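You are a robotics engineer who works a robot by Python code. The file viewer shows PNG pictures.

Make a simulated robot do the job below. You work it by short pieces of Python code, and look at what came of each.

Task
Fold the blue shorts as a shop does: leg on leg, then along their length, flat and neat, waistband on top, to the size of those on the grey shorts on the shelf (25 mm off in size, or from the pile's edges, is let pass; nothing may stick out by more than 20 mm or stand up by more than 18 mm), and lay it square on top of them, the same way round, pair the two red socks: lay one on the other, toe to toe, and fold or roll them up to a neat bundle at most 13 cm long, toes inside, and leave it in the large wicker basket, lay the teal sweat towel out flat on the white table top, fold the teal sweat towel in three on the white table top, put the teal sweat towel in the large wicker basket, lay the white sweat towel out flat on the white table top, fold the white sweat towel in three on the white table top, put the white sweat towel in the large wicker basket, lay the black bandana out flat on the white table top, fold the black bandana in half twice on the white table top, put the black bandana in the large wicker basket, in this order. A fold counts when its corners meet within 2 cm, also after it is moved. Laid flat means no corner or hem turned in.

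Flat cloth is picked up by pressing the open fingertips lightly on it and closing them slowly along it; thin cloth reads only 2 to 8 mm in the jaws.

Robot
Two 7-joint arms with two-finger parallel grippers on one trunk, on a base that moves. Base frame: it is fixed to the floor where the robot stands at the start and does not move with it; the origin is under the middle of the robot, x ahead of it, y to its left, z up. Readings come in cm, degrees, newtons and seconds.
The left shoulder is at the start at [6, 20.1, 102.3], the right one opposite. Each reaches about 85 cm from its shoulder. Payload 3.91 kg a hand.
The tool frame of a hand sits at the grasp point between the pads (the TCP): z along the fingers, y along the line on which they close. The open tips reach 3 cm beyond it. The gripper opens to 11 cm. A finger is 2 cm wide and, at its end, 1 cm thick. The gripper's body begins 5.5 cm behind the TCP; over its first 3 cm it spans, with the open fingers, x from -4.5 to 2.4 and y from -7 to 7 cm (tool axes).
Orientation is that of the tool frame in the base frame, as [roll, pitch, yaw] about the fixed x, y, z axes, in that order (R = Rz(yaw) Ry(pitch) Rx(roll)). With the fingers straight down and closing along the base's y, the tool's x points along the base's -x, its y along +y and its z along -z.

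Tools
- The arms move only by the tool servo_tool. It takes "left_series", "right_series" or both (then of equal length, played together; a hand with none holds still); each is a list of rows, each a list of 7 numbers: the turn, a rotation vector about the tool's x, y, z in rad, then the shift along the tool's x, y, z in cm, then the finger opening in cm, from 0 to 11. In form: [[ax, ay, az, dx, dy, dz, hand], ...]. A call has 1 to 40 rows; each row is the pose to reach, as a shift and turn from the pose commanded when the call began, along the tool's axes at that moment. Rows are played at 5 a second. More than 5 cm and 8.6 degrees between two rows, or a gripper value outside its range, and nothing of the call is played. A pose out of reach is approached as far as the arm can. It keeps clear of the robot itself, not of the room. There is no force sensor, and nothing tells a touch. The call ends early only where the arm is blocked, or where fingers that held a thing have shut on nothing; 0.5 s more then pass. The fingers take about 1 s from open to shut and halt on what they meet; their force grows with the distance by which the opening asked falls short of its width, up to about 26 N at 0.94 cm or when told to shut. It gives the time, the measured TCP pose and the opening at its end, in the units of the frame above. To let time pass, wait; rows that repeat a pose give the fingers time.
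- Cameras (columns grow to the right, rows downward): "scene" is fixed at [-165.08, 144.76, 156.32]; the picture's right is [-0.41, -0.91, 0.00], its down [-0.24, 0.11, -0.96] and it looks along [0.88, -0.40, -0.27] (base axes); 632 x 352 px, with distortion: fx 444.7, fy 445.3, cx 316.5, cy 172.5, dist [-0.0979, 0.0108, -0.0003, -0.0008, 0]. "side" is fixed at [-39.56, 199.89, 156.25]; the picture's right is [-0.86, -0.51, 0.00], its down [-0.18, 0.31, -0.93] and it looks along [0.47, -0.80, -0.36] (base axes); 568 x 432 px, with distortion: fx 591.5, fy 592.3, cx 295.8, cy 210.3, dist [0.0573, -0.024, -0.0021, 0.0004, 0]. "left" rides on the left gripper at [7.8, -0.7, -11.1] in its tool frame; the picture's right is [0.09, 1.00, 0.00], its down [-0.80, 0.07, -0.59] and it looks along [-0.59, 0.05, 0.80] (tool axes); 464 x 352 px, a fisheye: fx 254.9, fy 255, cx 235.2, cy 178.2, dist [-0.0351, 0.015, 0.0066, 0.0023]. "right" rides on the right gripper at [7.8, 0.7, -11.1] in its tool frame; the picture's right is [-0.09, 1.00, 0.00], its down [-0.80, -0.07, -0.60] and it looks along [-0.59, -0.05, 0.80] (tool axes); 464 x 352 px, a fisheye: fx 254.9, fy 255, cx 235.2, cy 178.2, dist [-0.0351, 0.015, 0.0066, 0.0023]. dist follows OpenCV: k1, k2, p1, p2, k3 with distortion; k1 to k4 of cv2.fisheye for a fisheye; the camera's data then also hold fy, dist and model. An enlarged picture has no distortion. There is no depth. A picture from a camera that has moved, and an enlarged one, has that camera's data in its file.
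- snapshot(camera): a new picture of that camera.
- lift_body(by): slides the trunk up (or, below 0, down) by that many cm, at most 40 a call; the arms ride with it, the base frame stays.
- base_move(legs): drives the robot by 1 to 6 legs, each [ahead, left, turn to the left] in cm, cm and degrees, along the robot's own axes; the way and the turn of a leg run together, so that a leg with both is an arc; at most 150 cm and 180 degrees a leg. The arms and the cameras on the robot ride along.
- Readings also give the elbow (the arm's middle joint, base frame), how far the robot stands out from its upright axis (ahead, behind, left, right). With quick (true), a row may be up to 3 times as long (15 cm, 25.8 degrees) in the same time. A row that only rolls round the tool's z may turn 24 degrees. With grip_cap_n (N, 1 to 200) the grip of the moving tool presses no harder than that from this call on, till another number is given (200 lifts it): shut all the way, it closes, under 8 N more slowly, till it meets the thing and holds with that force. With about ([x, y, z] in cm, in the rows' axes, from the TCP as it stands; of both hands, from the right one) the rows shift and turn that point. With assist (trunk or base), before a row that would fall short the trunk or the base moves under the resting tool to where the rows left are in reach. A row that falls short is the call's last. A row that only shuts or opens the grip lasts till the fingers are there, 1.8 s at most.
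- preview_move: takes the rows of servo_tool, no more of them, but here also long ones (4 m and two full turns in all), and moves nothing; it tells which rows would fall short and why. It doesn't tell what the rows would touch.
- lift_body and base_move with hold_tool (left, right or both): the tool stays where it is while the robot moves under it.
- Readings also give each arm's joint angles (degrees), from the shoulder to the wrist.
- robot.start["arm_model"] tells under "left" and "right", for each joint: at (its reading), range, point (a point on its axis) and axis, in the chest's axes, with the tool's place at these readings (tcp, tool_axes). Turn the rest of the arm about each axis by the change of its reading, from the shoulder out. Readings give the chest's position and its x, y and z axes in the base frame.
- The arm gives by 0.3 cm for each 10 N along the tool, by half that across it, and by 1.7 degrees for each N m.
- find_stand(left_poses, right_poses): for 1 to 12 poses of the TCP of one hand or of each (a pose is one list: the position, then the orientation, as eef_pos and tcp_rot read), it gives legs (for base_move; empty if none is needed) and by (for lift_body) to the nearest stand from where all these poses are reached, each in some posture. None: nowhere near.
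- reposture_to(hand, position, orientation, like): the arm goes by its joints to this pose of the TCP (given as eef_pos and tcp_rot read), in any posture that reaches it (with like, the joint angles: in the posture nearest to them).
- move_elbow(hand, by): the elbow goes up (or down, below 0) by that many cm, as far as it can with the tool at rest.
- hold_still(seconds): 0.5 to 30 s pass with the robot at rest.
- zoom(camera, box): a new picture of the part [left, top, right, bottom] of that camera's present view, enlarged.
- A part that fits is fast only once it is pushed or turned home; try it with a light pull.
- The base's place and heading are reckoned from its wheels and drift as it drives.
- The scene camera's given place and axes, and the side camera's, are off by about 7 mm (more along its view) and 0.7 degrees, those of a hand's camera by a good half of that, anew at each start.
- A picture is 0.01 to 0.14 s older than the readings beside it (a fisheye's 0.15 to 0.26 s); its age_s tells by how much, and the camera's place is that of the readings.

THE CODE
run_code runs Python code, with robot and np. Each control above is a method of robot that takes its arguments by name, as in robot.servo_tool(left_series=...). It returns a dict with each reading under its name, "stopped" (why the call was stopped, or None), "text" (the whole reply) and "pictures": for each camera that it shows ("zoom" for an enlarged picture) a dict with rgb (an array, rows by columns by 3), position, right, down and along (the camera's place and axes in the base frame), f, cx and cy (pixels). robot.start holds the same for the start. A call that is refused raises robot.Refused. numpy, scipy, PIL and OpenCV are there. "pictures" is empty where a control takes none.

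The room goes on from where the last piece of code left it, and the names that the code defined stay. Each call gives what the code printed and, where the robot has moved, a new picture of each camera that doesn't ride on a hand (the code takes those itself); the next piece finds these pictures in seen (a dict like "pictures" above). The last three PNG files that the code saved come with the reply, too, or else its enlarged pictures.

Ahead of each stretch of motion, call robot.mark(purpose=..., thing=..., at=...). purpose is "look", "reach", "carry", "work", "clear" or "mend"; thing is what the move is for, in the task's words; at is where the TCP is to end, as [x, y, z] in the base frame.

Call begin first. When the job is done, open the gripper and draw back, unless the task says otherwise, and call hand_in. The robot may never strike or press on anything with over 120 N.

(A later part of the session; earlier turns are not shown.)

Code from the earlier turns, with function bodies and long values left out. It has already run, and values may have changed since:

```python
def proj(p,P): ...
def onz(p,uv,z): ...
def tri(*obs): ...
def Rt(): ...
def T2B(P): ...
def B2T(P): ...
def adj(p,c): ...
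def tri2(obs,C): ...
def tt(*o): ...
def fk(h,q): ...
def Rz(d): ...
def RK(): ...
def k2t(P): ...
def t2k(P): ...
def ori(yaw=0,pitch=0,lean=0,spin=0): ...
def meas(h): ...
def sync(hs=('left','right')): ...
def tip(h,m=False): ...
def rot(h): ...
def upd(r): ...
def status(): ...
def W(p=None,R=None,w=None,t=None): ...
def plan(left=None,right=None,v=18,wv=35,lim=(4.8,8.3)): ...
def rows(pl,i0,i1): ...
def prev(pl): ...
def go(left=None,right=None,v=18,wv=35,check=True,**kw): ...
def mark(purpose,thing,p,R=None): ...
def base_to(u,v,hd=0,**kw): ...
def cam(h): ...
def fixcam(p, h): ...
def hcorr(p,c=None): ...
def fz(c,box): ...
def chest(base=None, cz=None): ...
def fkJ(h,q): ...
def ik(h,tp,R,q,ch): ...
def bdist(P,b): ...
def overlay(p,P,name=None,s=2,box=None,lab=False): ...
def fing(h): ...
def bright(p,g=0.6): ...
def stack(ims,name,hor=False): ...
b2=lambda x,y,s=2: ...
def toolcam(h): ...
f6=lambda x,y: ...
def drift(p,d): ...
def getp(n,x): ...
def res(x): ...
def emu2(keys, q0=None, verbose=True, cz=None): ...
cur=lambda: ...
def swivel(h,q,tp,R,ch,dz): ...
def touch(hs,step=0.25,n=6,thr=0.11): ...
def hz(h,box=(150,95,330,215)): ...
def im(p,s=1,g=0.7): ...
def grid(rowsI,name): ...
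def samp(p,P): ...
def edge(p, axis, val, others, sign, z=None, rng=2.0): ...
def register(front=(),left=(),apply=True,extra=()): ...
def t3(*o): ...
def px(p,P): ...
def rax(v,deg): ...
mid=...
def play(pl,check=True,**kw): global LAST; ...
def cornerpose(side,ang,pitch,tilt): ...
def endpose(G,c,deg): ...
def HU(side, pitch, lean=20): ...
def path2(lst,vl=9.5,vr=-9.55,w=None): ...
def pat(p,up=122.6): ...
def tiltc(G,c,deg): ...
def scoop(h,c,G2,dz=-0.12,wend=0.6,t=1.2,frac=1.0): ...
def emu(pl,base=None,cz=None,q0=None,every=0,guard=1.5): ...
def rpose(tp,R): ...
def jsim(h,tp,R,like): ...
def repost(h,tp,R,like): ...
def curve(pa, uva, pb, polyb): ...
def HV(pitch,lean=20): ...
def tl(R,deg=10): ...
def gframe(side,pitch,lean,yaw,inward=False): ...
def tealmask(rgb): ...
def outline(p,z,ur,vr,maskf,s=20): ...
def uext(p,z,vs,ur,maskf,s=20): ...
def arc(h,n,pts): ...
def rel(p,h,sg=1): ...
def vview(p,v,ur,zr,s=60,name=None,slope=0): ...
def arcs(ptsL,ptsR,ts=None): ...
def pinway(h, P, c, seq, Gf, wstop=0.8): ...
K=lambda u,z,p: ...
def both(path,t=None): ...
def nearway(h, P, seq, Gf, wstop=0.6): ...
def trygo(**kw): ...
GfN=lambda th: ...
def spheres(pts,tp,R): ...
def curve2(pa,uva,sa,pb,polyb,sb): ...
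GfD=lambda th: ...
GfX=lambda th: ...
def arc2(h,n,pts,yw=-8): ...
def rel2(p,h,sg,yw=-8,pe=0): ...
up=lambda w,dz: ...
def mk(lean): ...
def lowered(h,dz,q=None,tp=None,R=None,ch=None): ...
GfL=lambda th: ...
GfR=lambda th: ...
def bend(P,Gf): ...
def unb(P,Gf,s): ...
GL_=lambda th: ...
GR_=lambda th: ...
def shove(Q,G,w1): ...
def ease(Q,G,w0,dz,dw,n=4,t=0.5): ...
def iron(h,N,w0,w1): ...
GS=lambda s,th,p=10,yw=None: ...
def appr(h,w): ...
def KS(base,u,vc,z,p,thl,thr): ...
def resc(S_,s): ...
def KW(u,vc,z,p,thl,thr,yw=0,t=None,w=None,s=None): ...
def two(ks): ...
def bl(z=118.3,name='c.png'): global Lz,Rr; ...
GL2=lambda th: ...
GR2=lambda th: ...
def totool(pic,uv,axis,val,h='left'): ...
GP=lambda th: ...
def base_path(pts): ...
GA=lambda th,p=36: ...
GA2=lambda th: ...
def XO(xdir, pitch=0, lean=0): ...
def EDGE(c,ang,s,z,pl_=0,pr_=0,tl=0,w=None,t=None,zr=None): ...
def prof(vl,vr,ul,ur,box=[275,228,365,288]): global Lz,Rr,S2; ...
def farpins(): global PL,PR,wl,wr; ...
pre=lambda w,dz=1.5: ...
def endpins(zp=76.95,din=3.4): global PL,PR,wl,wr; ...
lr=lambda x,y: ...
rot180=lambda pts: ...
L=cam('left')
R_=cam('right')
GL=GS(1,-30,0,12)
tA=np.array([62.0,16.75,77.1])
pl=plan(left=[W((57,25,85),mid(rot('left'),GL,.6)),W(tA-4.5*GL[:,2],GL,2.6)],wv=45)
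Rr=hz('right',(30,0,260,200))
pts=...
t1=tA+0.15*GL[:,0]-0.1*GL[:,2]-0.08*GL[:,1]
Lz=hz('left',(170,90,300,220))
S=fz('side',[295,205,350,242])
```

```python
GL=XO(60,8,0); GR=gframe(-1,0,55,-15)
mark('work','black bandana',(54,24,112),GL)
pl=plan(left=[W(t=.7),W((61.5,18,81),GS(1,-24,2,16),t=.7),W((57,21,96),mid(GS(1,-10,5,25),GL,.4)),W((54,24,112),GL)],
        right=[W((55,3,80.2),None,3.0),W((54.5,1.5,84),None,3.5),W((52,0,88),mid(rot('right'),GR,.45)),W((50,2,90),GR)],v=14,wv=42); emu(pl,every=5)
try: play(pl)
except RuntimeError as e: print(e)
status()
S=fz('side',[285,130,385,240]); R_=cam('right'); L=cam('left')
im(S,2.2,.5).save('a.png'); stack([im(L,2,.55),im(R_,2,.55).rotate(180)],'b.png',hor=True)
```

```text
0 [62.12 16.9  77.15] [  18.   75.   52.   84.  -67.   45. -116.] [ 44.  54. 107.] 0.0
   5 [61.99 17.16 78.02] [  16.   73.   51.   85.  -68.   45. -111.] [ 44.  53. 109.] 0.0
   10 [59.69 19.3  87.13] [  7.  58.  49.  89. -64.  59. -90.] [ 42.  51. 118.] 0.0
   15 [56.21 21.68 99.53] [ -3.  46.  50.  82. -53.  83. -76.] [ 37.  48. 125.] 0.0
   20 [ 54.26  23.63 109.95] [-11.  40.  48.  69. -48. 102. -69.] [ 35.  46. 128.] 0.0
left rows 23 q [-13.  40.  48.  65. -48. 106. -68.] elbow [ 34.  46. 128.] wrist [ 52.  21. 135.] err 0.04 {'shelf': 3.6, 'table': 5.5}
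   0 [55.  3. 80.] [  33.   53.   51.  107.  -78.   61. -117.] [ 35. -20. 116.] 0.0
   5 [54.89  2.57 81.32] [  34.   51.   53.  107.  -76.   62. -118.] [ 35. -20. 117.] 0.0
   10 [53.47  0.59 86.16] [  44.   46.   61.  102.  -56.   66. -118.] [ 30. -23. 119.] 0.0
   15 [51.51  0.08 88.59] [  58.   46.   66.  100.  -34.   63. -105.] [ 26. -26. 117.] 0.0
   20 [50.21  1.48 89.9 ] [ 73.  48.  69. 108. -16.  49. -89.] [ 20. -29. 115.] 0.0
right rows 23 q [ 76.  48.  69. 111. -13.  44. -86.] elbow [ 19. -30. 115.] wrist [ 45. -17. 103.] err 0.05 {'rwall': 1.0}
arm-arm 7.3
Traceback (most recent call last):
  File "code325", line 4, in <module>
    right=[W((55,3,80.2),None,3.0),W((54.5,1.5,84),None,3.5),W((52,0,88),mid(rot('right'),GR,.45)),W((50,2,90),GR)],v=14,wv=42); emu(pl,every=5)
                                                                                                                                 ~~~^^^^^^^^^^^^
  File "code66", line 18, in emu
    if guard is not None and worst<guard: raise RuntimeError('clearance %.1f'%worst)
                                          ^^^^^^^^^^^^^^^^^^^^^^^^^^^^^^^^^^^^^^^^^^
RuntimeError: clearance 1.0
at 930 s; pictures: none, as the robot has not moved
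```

```python
GL=XO(60,8,0); GR=gframe(-1,0,52,-18)
mark('work','black bandana',(54,33,112),GL)
pl=plan(left=[W(t=.7),W((61.5,18.5,81),GS(1,-24,2,16),t=.7),W((57,26,96),mid(GS(1,-10,5,25),GL,.4)),W((54,33,112),GL)],
        right=[W((55,3,80.2),None,3.0),W((54.5,2.5,84),None,3.5),W((51,6,88),mid(rot('right'),GR,.45)),W((48,11,90),GR)],v=14,wv=42); emu(pl)
try: play(pl)
except RuntimeError as e: print(e)
status()
S=fz('side',[280,135,380,250]); R_=cam('right'); L=cam('left')
im(S,2.2,.5).save('a.png'); stack([im(L,2,.55),im(R_,2,.55).rotate(180)],'b.png',hor=True)
```

```text
left rows 23 q [  2.  31.  51.  73. -46. 103. -76.] elbow [ 31.  52. 129.] wrist [ 52.  30. 135.] err 0.04 {'shelf': 3.6, 'table': 5.5, 'bfront': 6.6, 'bright': 6.5}
right rows 23 q [ 65.  45.  67. 124. -21.  25. -66.] elbow [ 23. -27. 118.] wrist [ 42.  -7. 104.] err 0.04 {'rwall': 3.3}
arm-arm 7.3
t 936.4 base [ 7.11 21.26] -0.5 chest z 102.4
  left tip [ 54.06  33.02 112.03] dev [0.06 0.02 0.03] 0.33 w 0.18 elbow [ 30.81  52.   129.4 ] q [1.9, 31.3, 51.1, 72.7, -46.1, 103.3, -76.3]
  right tip [48.04 11.04 89.97] dev [ 0.04  0.04 -0.03] 0.35 w 3.36 elbow [ 22.74 -27.03 117.8 ] q [65.0, 44.3, 67.4, 124.7, -20.4, 24.5, -66.2]
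at 937 s; pictures: scene, side, a.png, b.png
```

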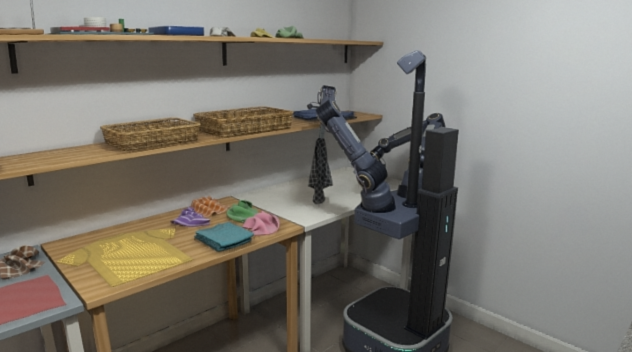

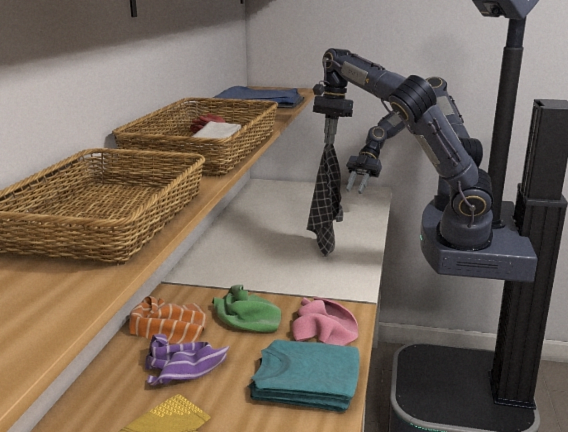

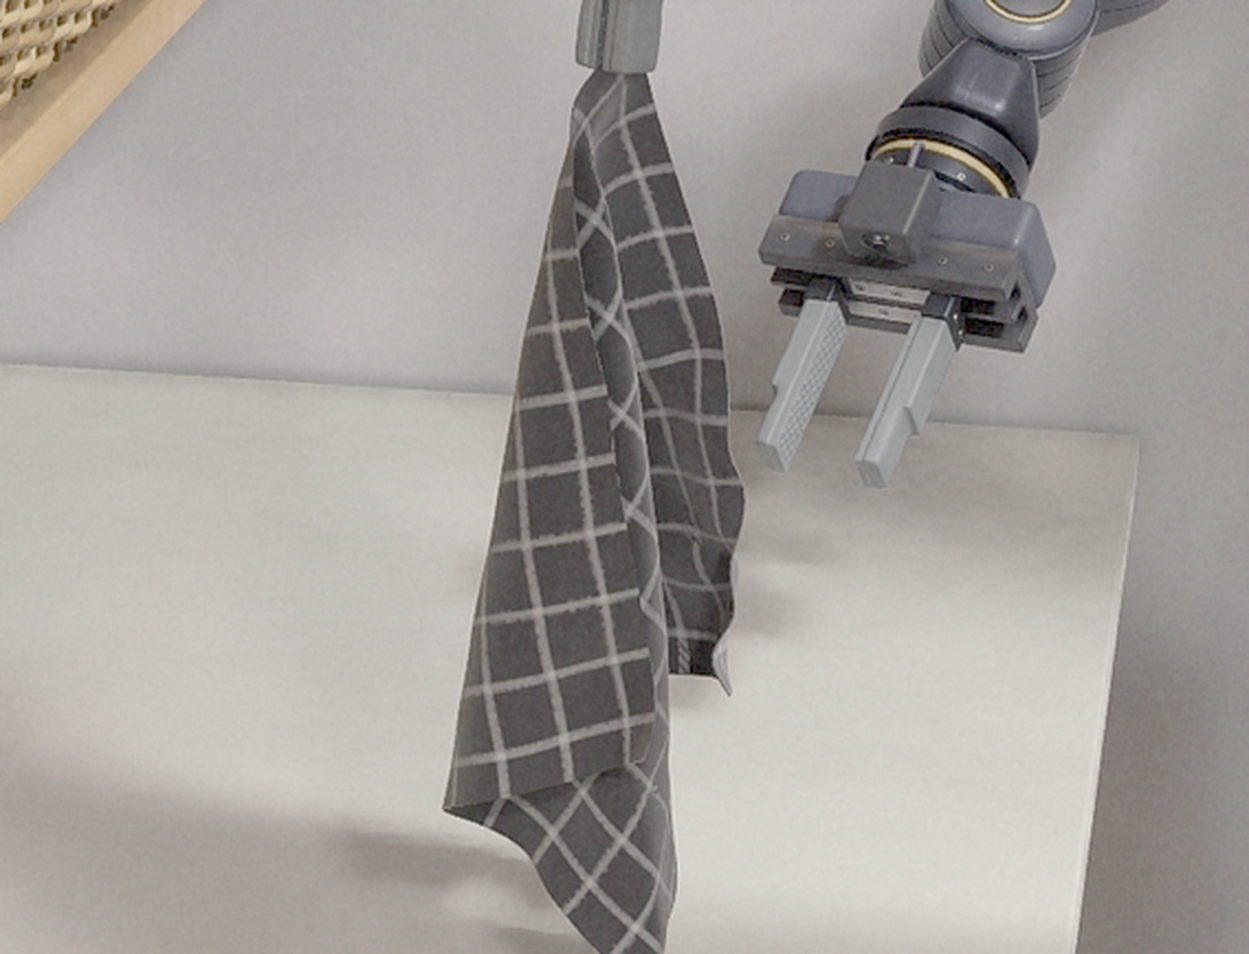

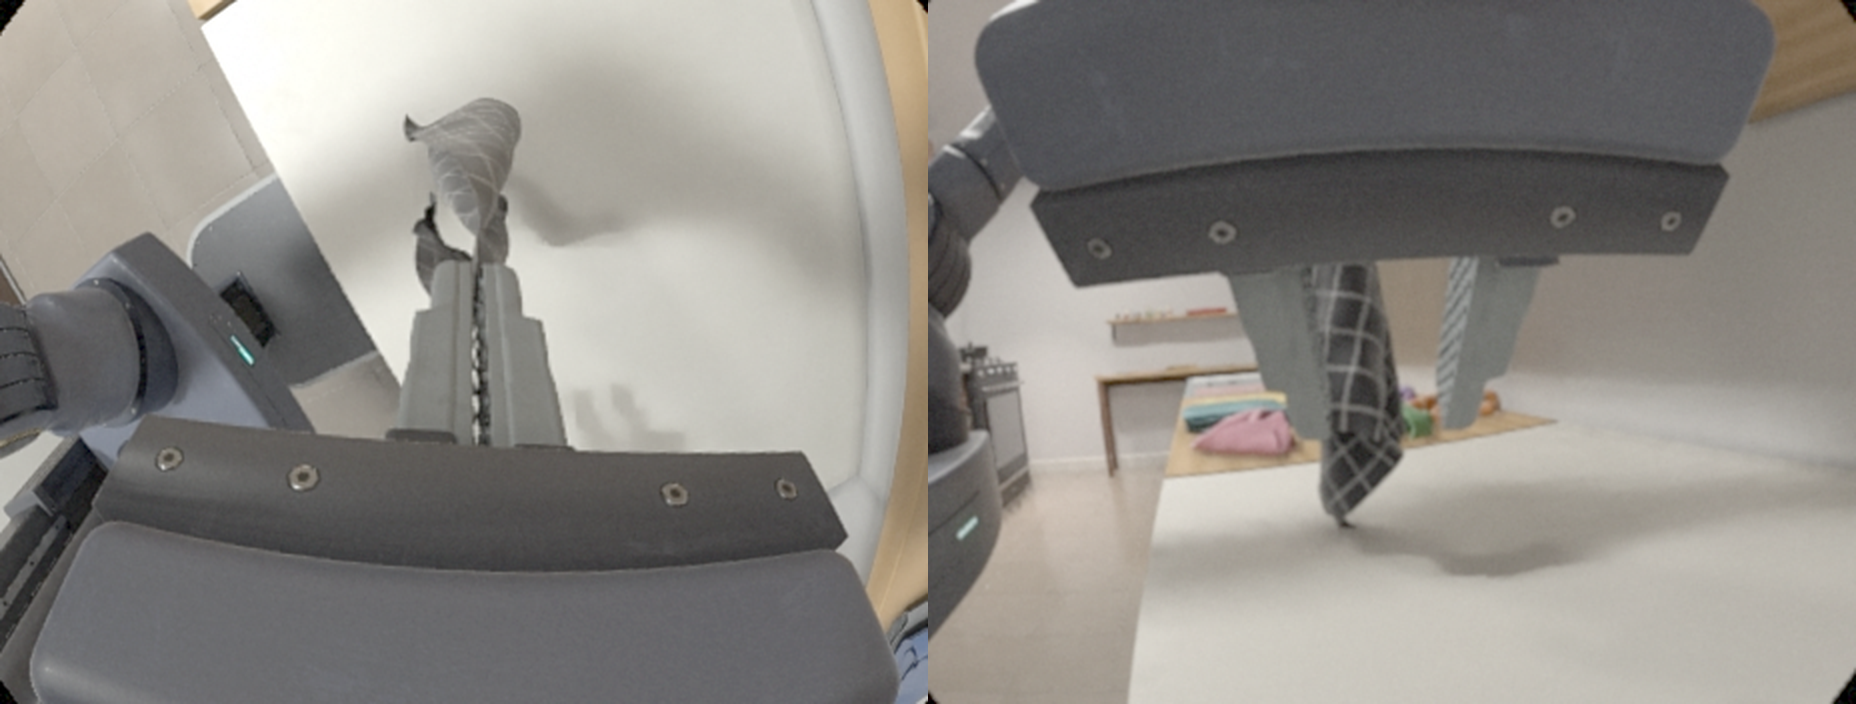

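```python
S=fz('side',[315,190,355,235]); Sc=fz('scene',[300,160,345,205]); Lz=hz('left',(190,40,280,150)); Rr=hz('right',(210,90,310,225))
stack([im(S,1.6,.5),im(Sc,1.6,.5)],'a.png',hor=True); stack([im(Lz,1.8,.5),im(Rr,1.8,.5).rotate(180)],'b.png',hor=True); print(S['rgb'].shape,Sc['rgb'].shape,Lz['rgb'].shape)
```

```text
(434, 568, 3) (351, 632, 3) (464, 464, 3)
at 940 s; pictures: a.png, b.png
```

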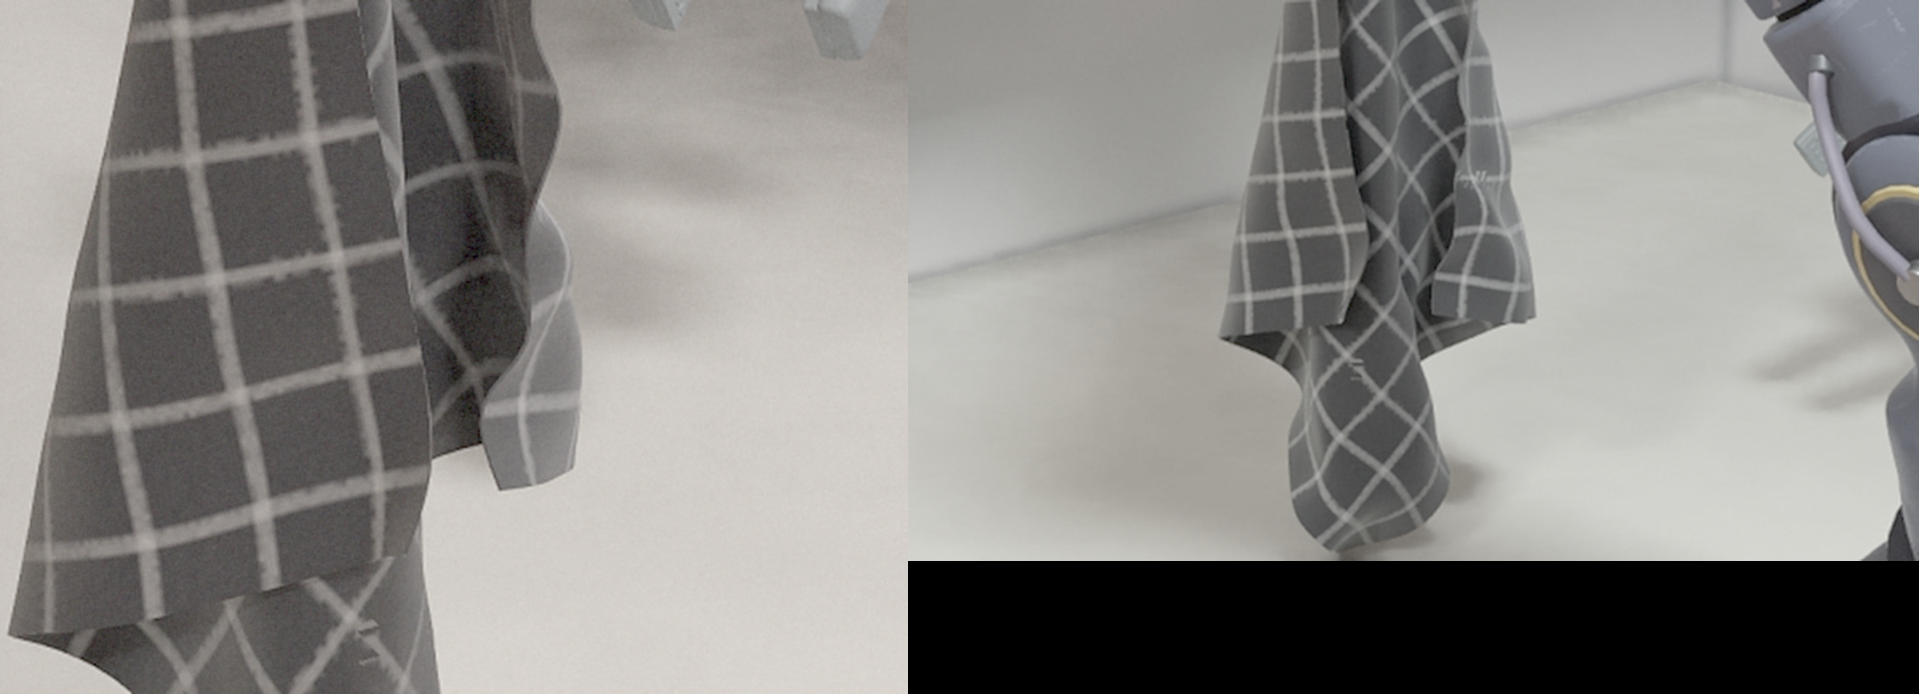

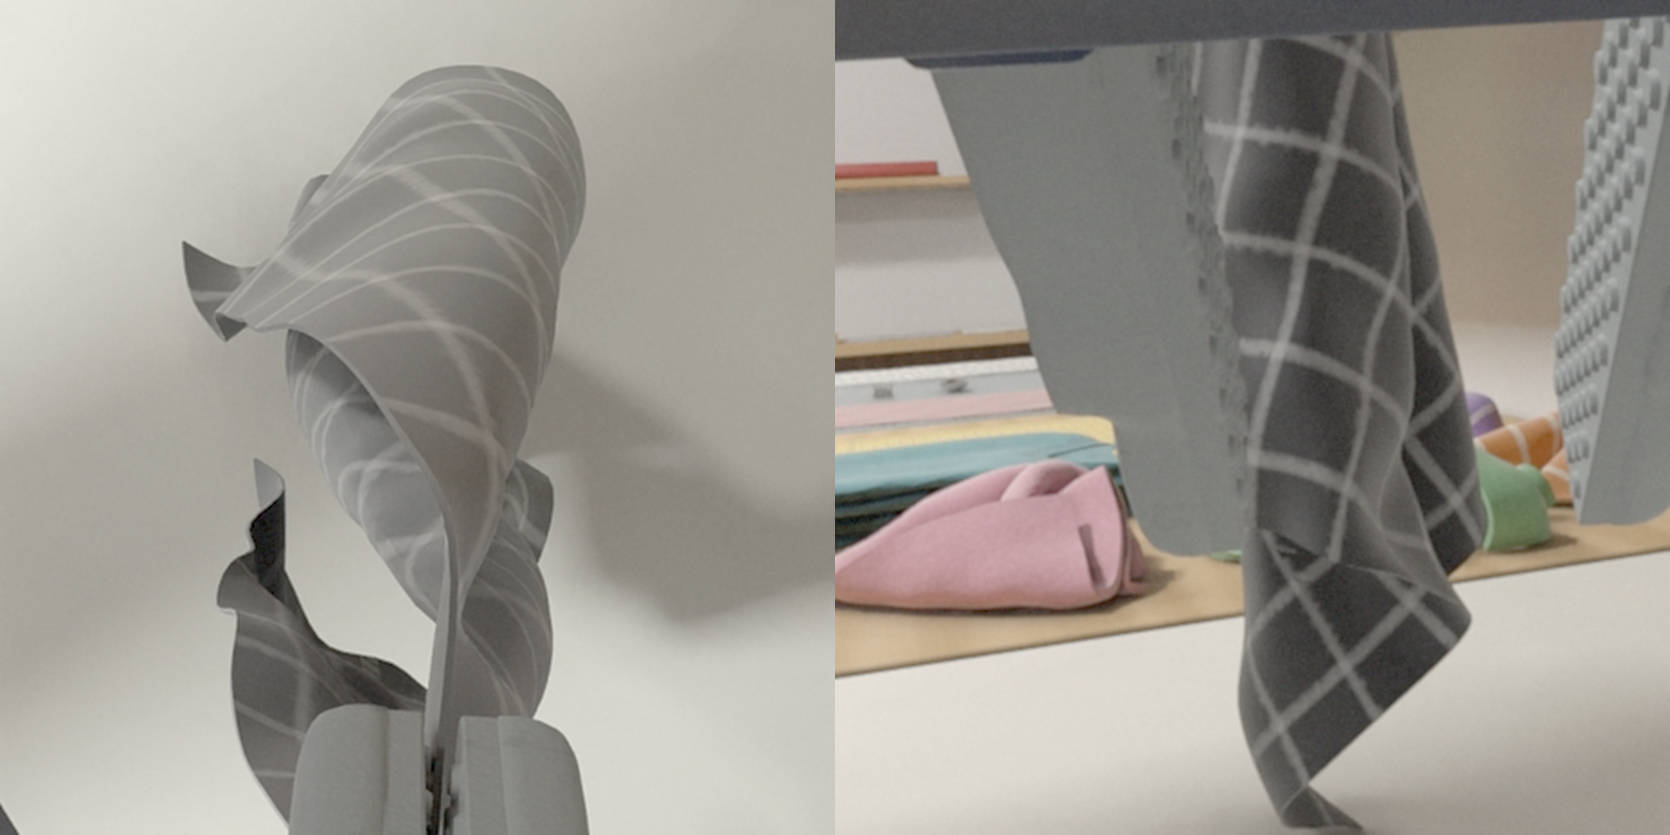

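```python
GL=XO(175,-8,0); print(GL.round(2))
mark('work','black bandana',(54,33,114.5),GL)
pl=plan(left=[W((54,33,114),XO(90,3,0)),W((54,33,114.5),GL)],wv=42); emu(pl,every=4)
try: play(pl)
except RuntimeError as e: print(e)
upd(robot.hold_still(seconds=0.8)); status()
S=fz('side',[305,180,355,245]); Sc=fz('scene',[300,155,345,200]); Lz=hz('left',(160,40,310,190)); Rr=hz('right',(180,90,310,225))
stack([im(S,1.6,.5),im(Sc,1.6,.5)],'a.png',hor=True); stack([im(Lz,1.8,.5),im(Rr,1.8,.5).rotate(180)],'b.png',hor=True)
```

```text
[[-0.99  0.09  0.14]
 [ 0.09  1.   -0.01]
 [-0.14  0.   -0.99]]
   0 [ 54.    33.   112.24] [  2.  31.  51.  72. -45. 103. -74.] [ 31.  52. 129.] 0.0
   4 [ 54.    33.   114.04] [ -0.  31.  46.  66. -39. 106. -48.] [ 31.  51. 130.] 0.0
   8 [ 54.    33.   114.34] [ -1.  27.  41.  68. -35. 101. -18.] [ 29.  51. 131.] 0.0
   12 [ 54.    33.   114.48] [ -3.  23.  36.  72. -32.  96.  14.] [ 27.  51. 132.] 0.0
left rows 16 q [ -5.  22.  33.  73. -32.  93.  30.] elbow [ 26.  51. 132.] wrist [ 51.  33. 138.] err 0.03 {'bfront': 7.0, 'bright': 6.9}
arm-arm 27.3
t 944.4 base [ 7.11 21.26] -0.5 chest z 102.41
  left tip [ 54.11  32.98 114.46] dev [ 0.11 -0.02 -0.04] 0.28 w 0.17 elbow [ 25.67  51.1  132.4 ] q [-5.9, 21.8, 32.1, 73.1, -31.8, 93.3, 30.0]
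  right tip [48.05 11.05 89.98] dev [ 0.05  0.05 -0.02] 0.31 w 3.36 elbow [ 22.74 -27.03 117.8 ] q [64.9, 44.3, 67.4, 124.7, -20.5, 24.6, -66.3]
at 945 s; pictures: scene, side, a.png, b.png
```

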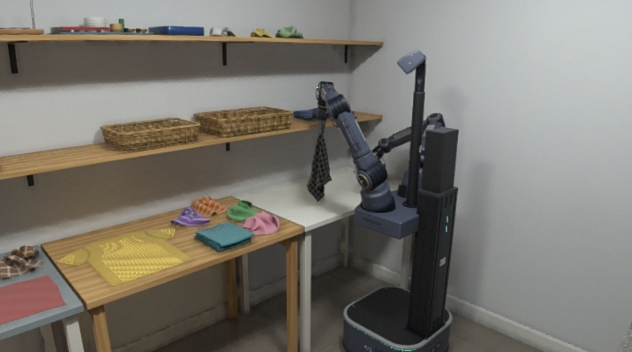

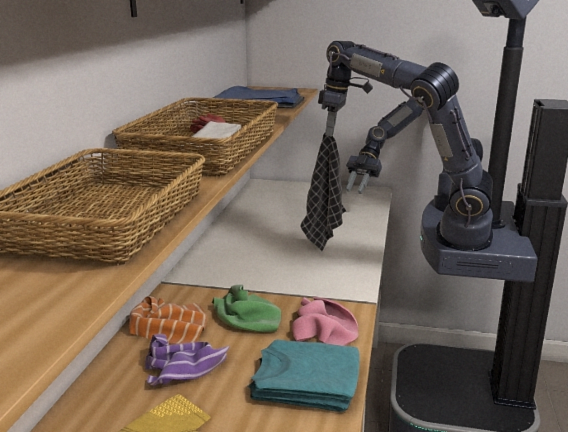

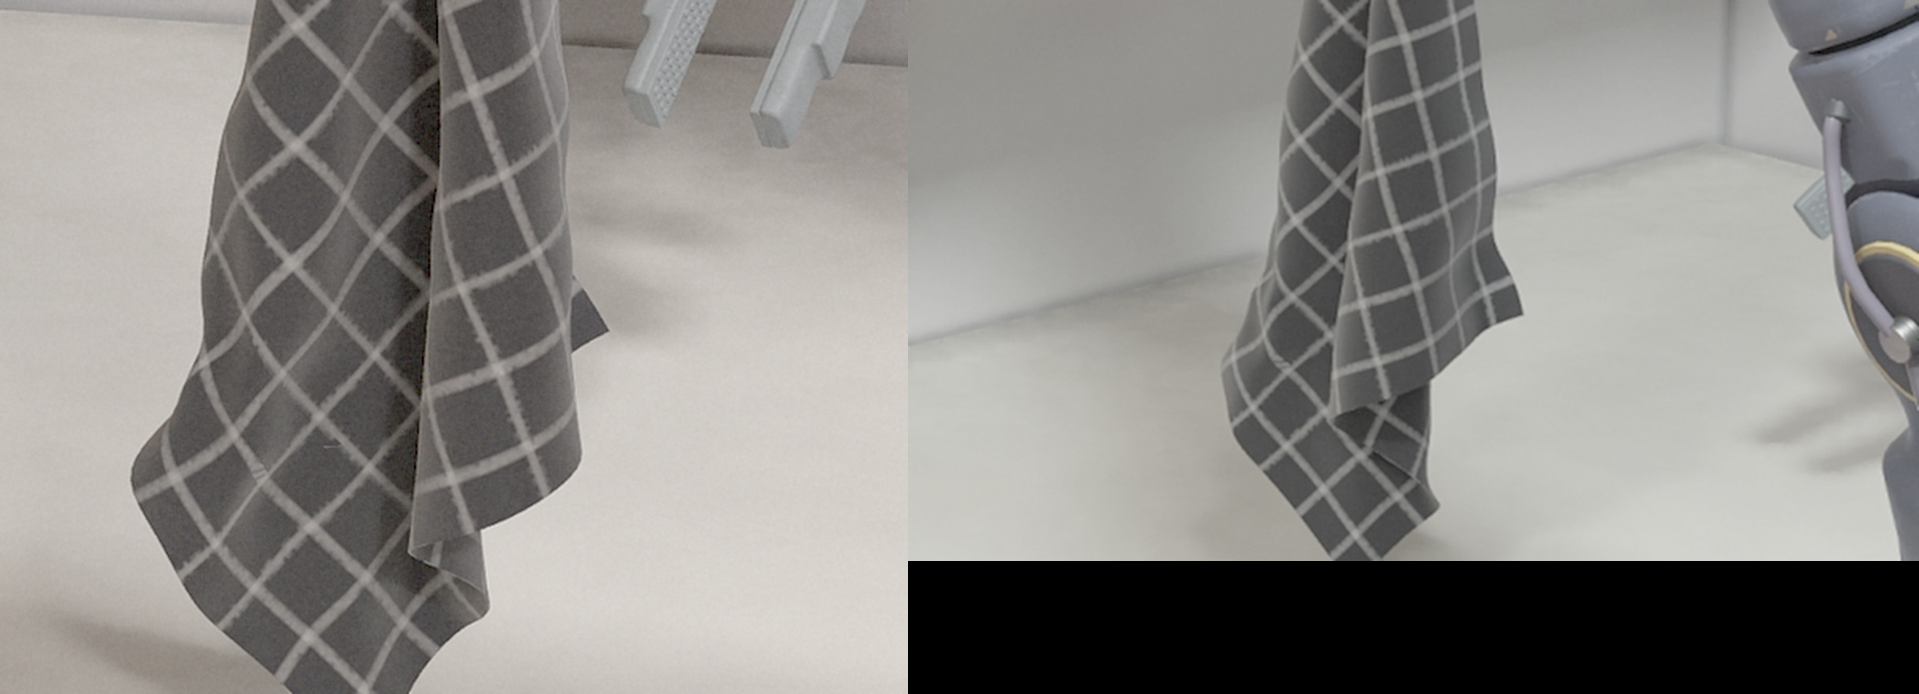

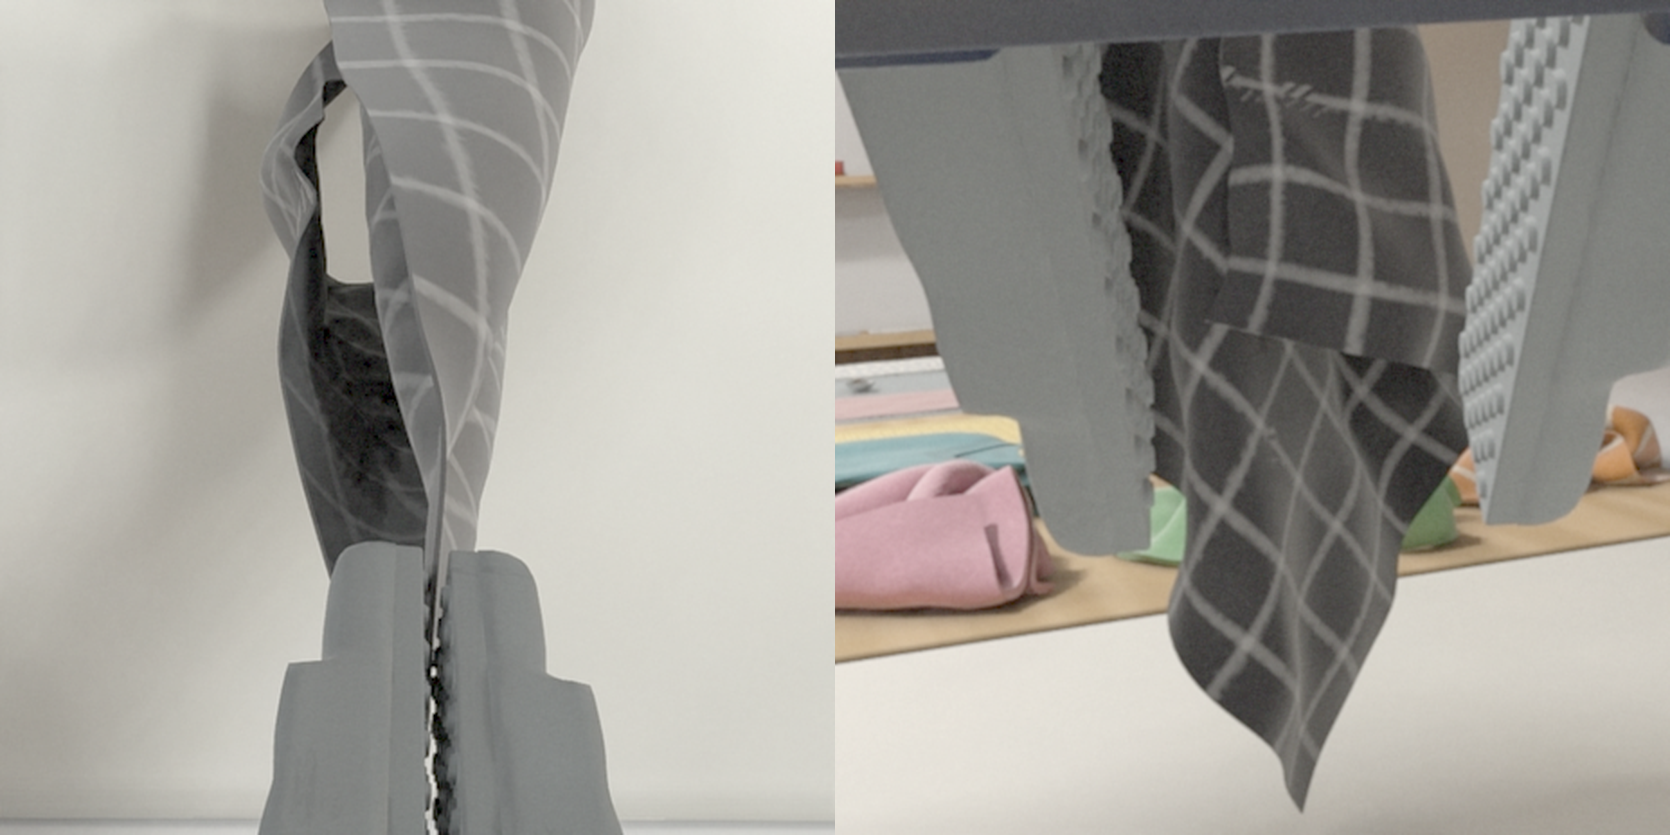

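```python
S=fz('side',[325,190,355,220]); Sc=fz('scene',[312,168,342,192]); Lz=hz('left',(150,0,300,110))
stack([im(S,1.6,.5),im(Sc,1.6,.5)],'a.png',hor=True); im(Lz,2,.5).save('b.png')
```

```text
at 945 s; pictures: a.png, b.png
```

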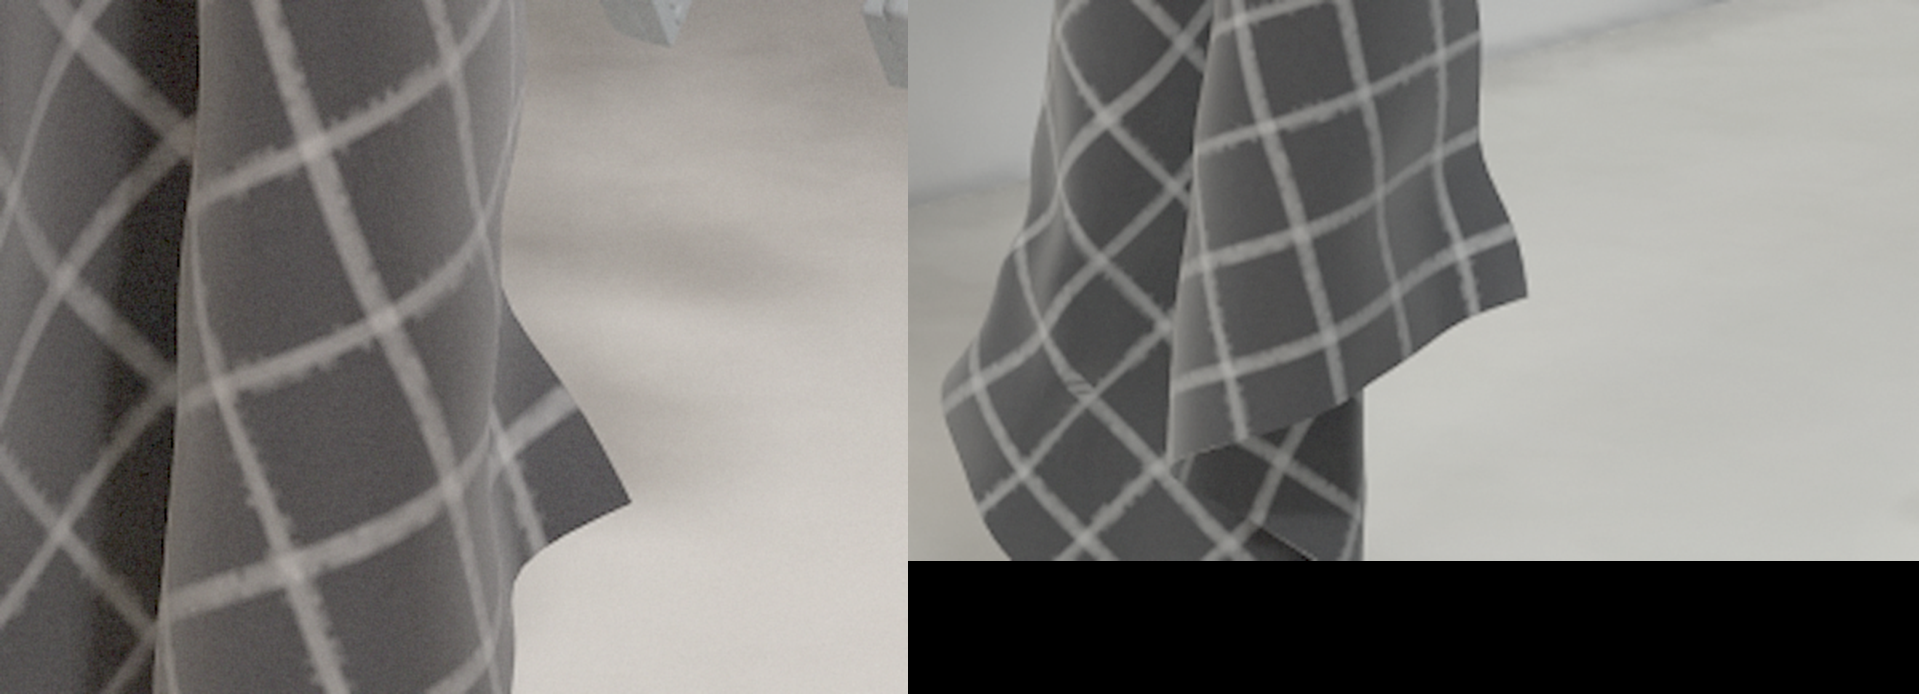

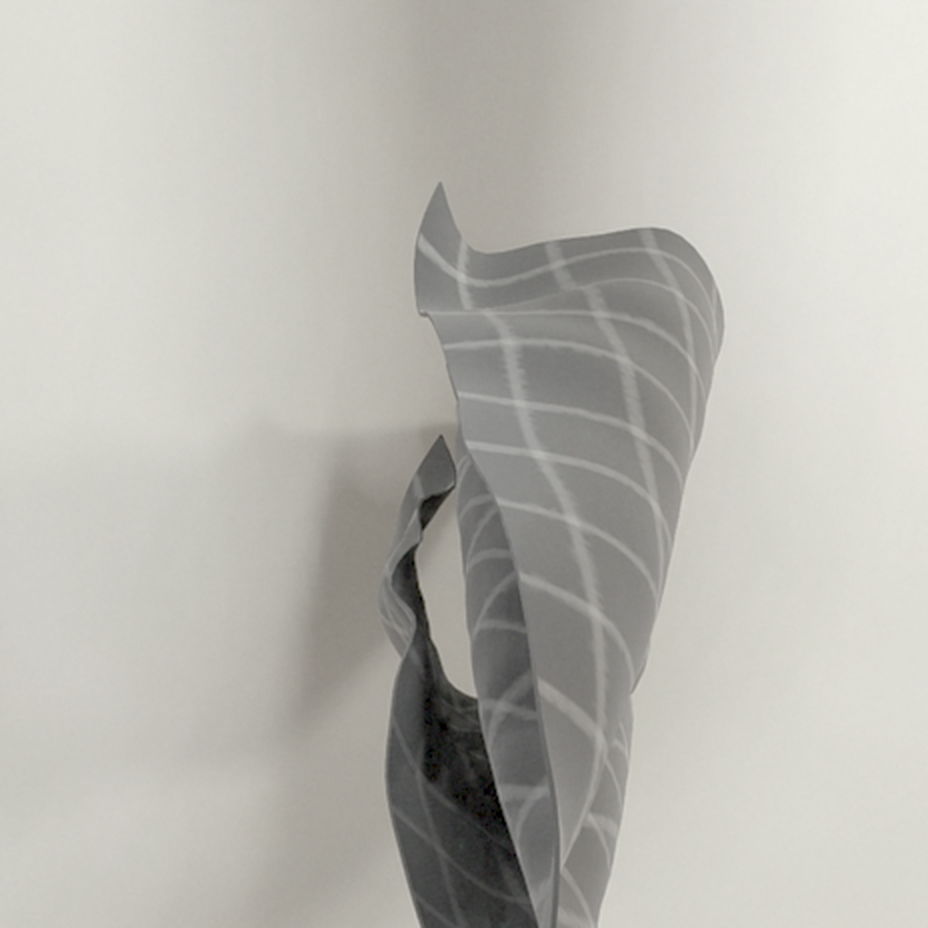

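```python
P={'D':((631,502),(1527,297),(441,183)),'h2':((572,397),(1514,232),(419,240)),'h1':((540,548),(1475,314),(462,243)),'x':((503,447),(1461,250),(464,281)),'h1b':(None,(1406,355),(553,243)),'h2b':(None,(1478,137),(420,312))}
for k,(a,b,c) in P.items():
    o=[(Sc,b2(b[0]-908,b[1],1.6)),(Lz,b2(*c))]+([(S,b2(*a,1.6))] if a else [])
    print(k,t3(*o), t3((S,b2(*a,1.6)),(Lz,b2(*c))) if a else '')
```

```text
D (array([47.89, 30.49, 89.7 ]), [0.07, 0.23, 0.17]) (array([47.91, 30.55, 89.76]), [0.2, 0.2])
h2 (array([48.79, 30.01, 90.96]), [0.08, 0.24, 0.18]) (array([48.8 , 30.06, 91.02]), [0.21, 0.21])
h1 (array([49.07, 30.92, 89.12]), [0.05, 0.24, 0.19]) (array([49.09, 30.96, 89.17]), [0.21, 0.21])
x (array([49.59, 30.97, 90.55]), [0.12, 0.28, 0.18]) (array([49.62, 31.05, 90.63]), [0.22, 0.22])
h1b (array([49.28, 33.09, 88.54]), [0.15, 0.15]) 
h2b (array([49.99, 30.08, 92.93]), [0.13, 0.13])
at 945 s; pictures: none, as the robot has not moved
```

```python
GR=gframe(-1,0,58,-62); print(GR.round(2))
D=np.array([47.9,30.52,89.73]); tD=D-0.6*GR[:,0]+1.3*GR[:,2]; yv=np.array([-0.47,0.88,0]); tD=tD-0.25*yv; print(tD)
mark('reach','black bandana',tD,GR)
pl=plan(right=[W((44.5,20,91.5),mid(rot('right'),GR,.55)),W(tD-5*GR[:,2],GR,2.8)],v=14,wv=35); emu(pl,every=3)
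print(robot.preview_move(**rows(pl,0,len(pl['right'][0])))['text'])
```

```text
[[-0.47 -0.47  0.75]
 [-0.25  0.88  0.4 ]
 [-0.85  0.   -0.53]]
[49.27 30.97 89.55]
   0 [47.45 11.82 90.18] [ 64.  43.  67. 127. -20.  20. -64.] [ 23. -27. 119.] 0.0
   3 [44.63 18.4  91.31] [ 33.  28.  47. 144.  -5. -19. -50.] [ 26. -17. 127.] 0.0
   6 [44.84 26.15 92.05] [-10.  39.  36. 143.  36. -54. -50.] [ 34.  -5. 128.] 0.0
right rows 9 q [-18.  45.  36. 137.  45. -63. -49.] elbow [ 35.  -0. 128.] wrist [ 28.  20. 105.] err 0.03 {'rwall': 3.8}
arm-arm 14.5
every row is in reach
at 945 s; pictures: scene, side
```

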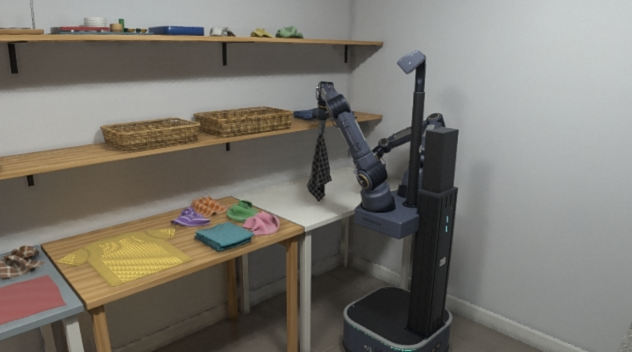

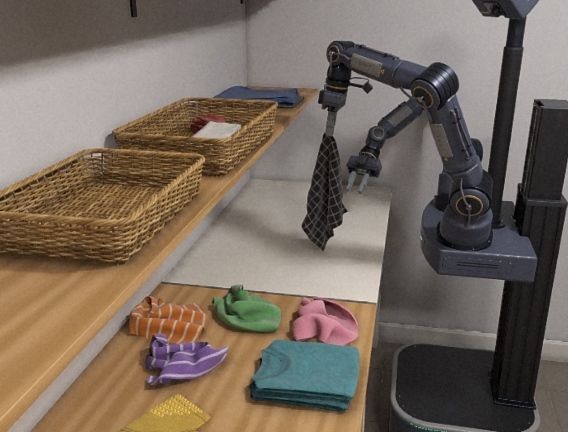

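```python
pl=plan(right=[W((47,20,91.5),mid(rot('right'),GR,.55)),W(tD-5*GR[:,2],GR,2.8)],v=10,wv=28); emu(pl); play(pl); status()
S=fz('side',[325,190,355,220]); Lz=hz('left',(150,0,300,110)); Rr=hz('right',(170,90,300,220))
stack([im(S,1.6,.5),im(Lz,1.6,.5)],'a.png',hor=True); im(Rr,2,.5).save('b.png')
```

```text
right rows 12 q [-21.  43.  33. 137.  45. -61. -47.] elbow [ 35.   0. 128.] wrist [ 28.  20. 105.] err 0.04 {'rwall': 3.7}
arm-arm 14.5
t 948.4 base [ 7.1  21.26] -0.5 chest z 102.41
  left tip [ 54.09  33.07 114.49] dev [ 0.09  0.07 -0.01] 0.24 w 0.17 elbow [ 25.67  51.1  132.4 ] q [-5.9, 21.7, 32.1, 73.1, -31.8, 93.3, 30.0]
  right tip [45.58 29.06 92.08] dev [ 0.06  0.08 -0.12] 0.2 w 2.76 elbow [ 34.54   0.67 128.4 ] q [-21.1, 43.4, 33.1, 137.5, 44.6, -61.3, -47.0]
at 948 s; pictures: scene, side, a.png, b.png
```

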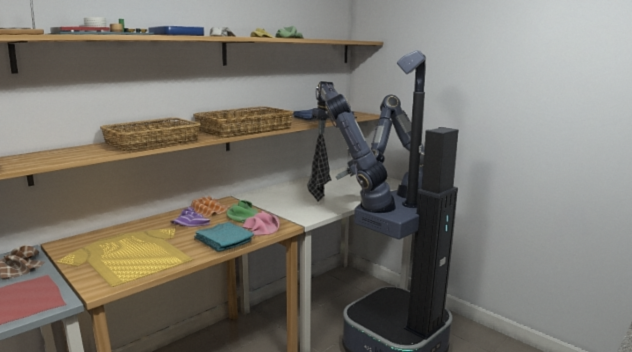

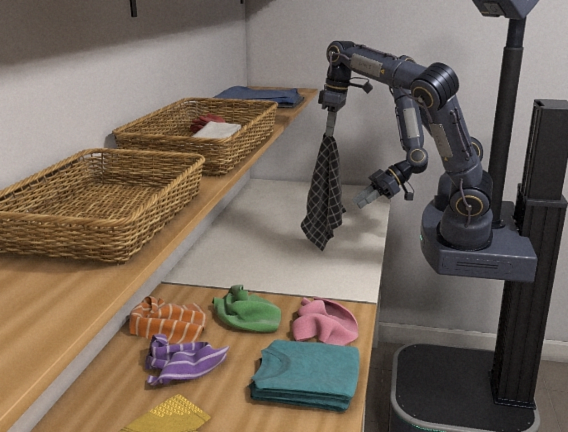

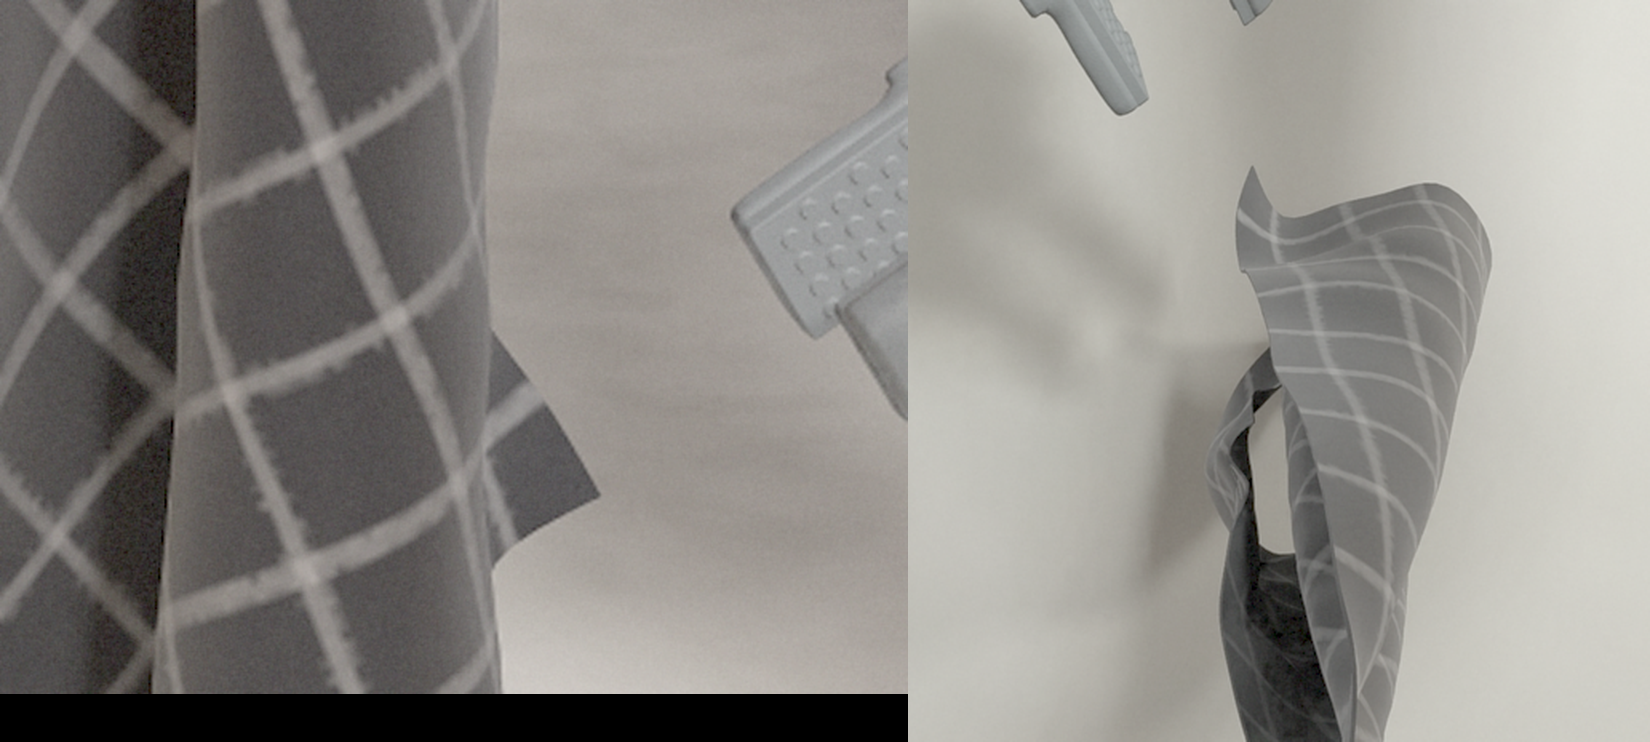

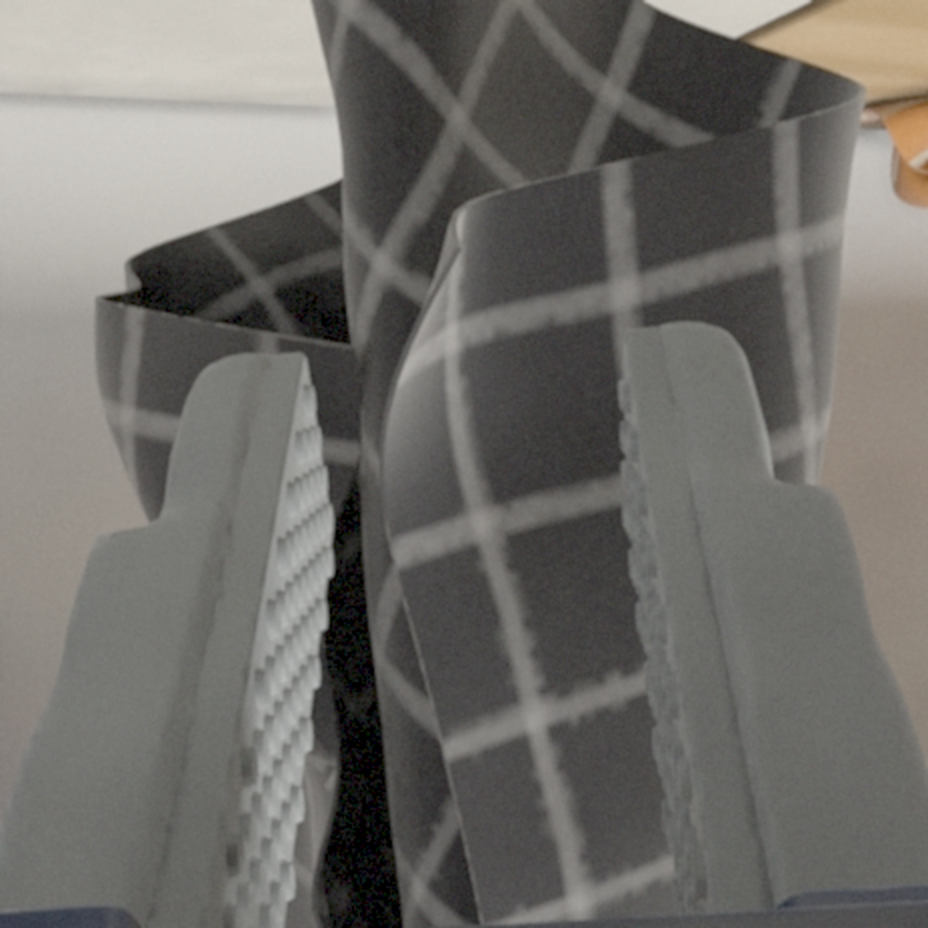

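```python
D,e=t3((S,b2(600,495,1.6)),(Lz,b2(1253-908,166,1.6))); print(D,e)
D2,e=t3((S,b2(600,495,1.6)),(Lz,b2(1253-908,166,1.6)),(Rr,b2(437,278))); print(D2,e)
for k,X in [('D',D),('h2',t3((S,b2(537,388,1.6)),(Lz,b2(1238-908,212,1.6)),(Rr,b2(402,378)))[0]),('h1',t3((S,b2(510,543,1.6)),(Lz,b2(1274-908,210,1.6)),(Rr,b2(458,212)))[0]),('x',t3((Lz,b2(1277-908,243,1.6)),(Rr,b2(450,340)))[0])]: print(k,X,((X-tD)@GR).round(2))
print(proj(Rr,T2B(D[None]))*2)
# fingertip check in the left and side cameras
print(t3((S,b2(733,213,1.6)),(Lz,b2(1148-908,99,1.6))), tip('right')-GR[:,0]*1-GR[:,1]*1.38)
```

```text
[48.35 30.35 89.75] [0.19, 0.19]
[48.38 30.31 90.02] [0.37, 0.15, 0.32]
D [48.35 30.35 89.75] [ 0.41 -0.11 -1.04]
h2 [49.27 29.99 91.21] [-1.16 -0.86 -1.27]
h1 [49.47 30.93 89.29] [ 0.13 -0.12  0.28]
x [50.26 31.07 90.78] [-1.53 -0.38  0.12]
[[455.04 227.55]]
(array([46.76, 27.96, 93.01]), [0.04, 0.04]) [46.64 28.01 93.05]
at 948 s; pictures: none, as the robot has not moved
```

```python
t1=tD+0.3*GR[:,2]-0.15*GR[:,0]-0.15*GR[:,1]
trygo(right=[W(t1,None,2.2,1.2),W(None,None,0,1.0),W(t=.5)]); status()
S=fz('side',[320,180,365,225]); Rr=hz('right',(170,90,300,220))
stack([im(S,1.6,.5),im(Rr,1.6,.5)],'a.png',hor=True)
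```

```text
t 957.7 base [ 7.11 21.26] -0.5 chest z 102.36
  left tip [ 54.09  33.07 114.49] dev [ 0.09  0.07 -0.01] 0.24 w 0.17 elbow [ 25.67  51.1  132.3 ] q [-5.9, 21.7, 32.1, 73.0, -31.8, 93.4, 30.0]
  right tip [49.71 31.08 89.48] dev [ 0.07  0.08 -0.04] 0.23 w 0.16 elbow [ 37.69   1.74 125.4 ] q [-18.7, 50.6, 29.9, 129.5, 38.6, -59.0, -49.2]
at 958 s; pictures: scene, side, a.png
```

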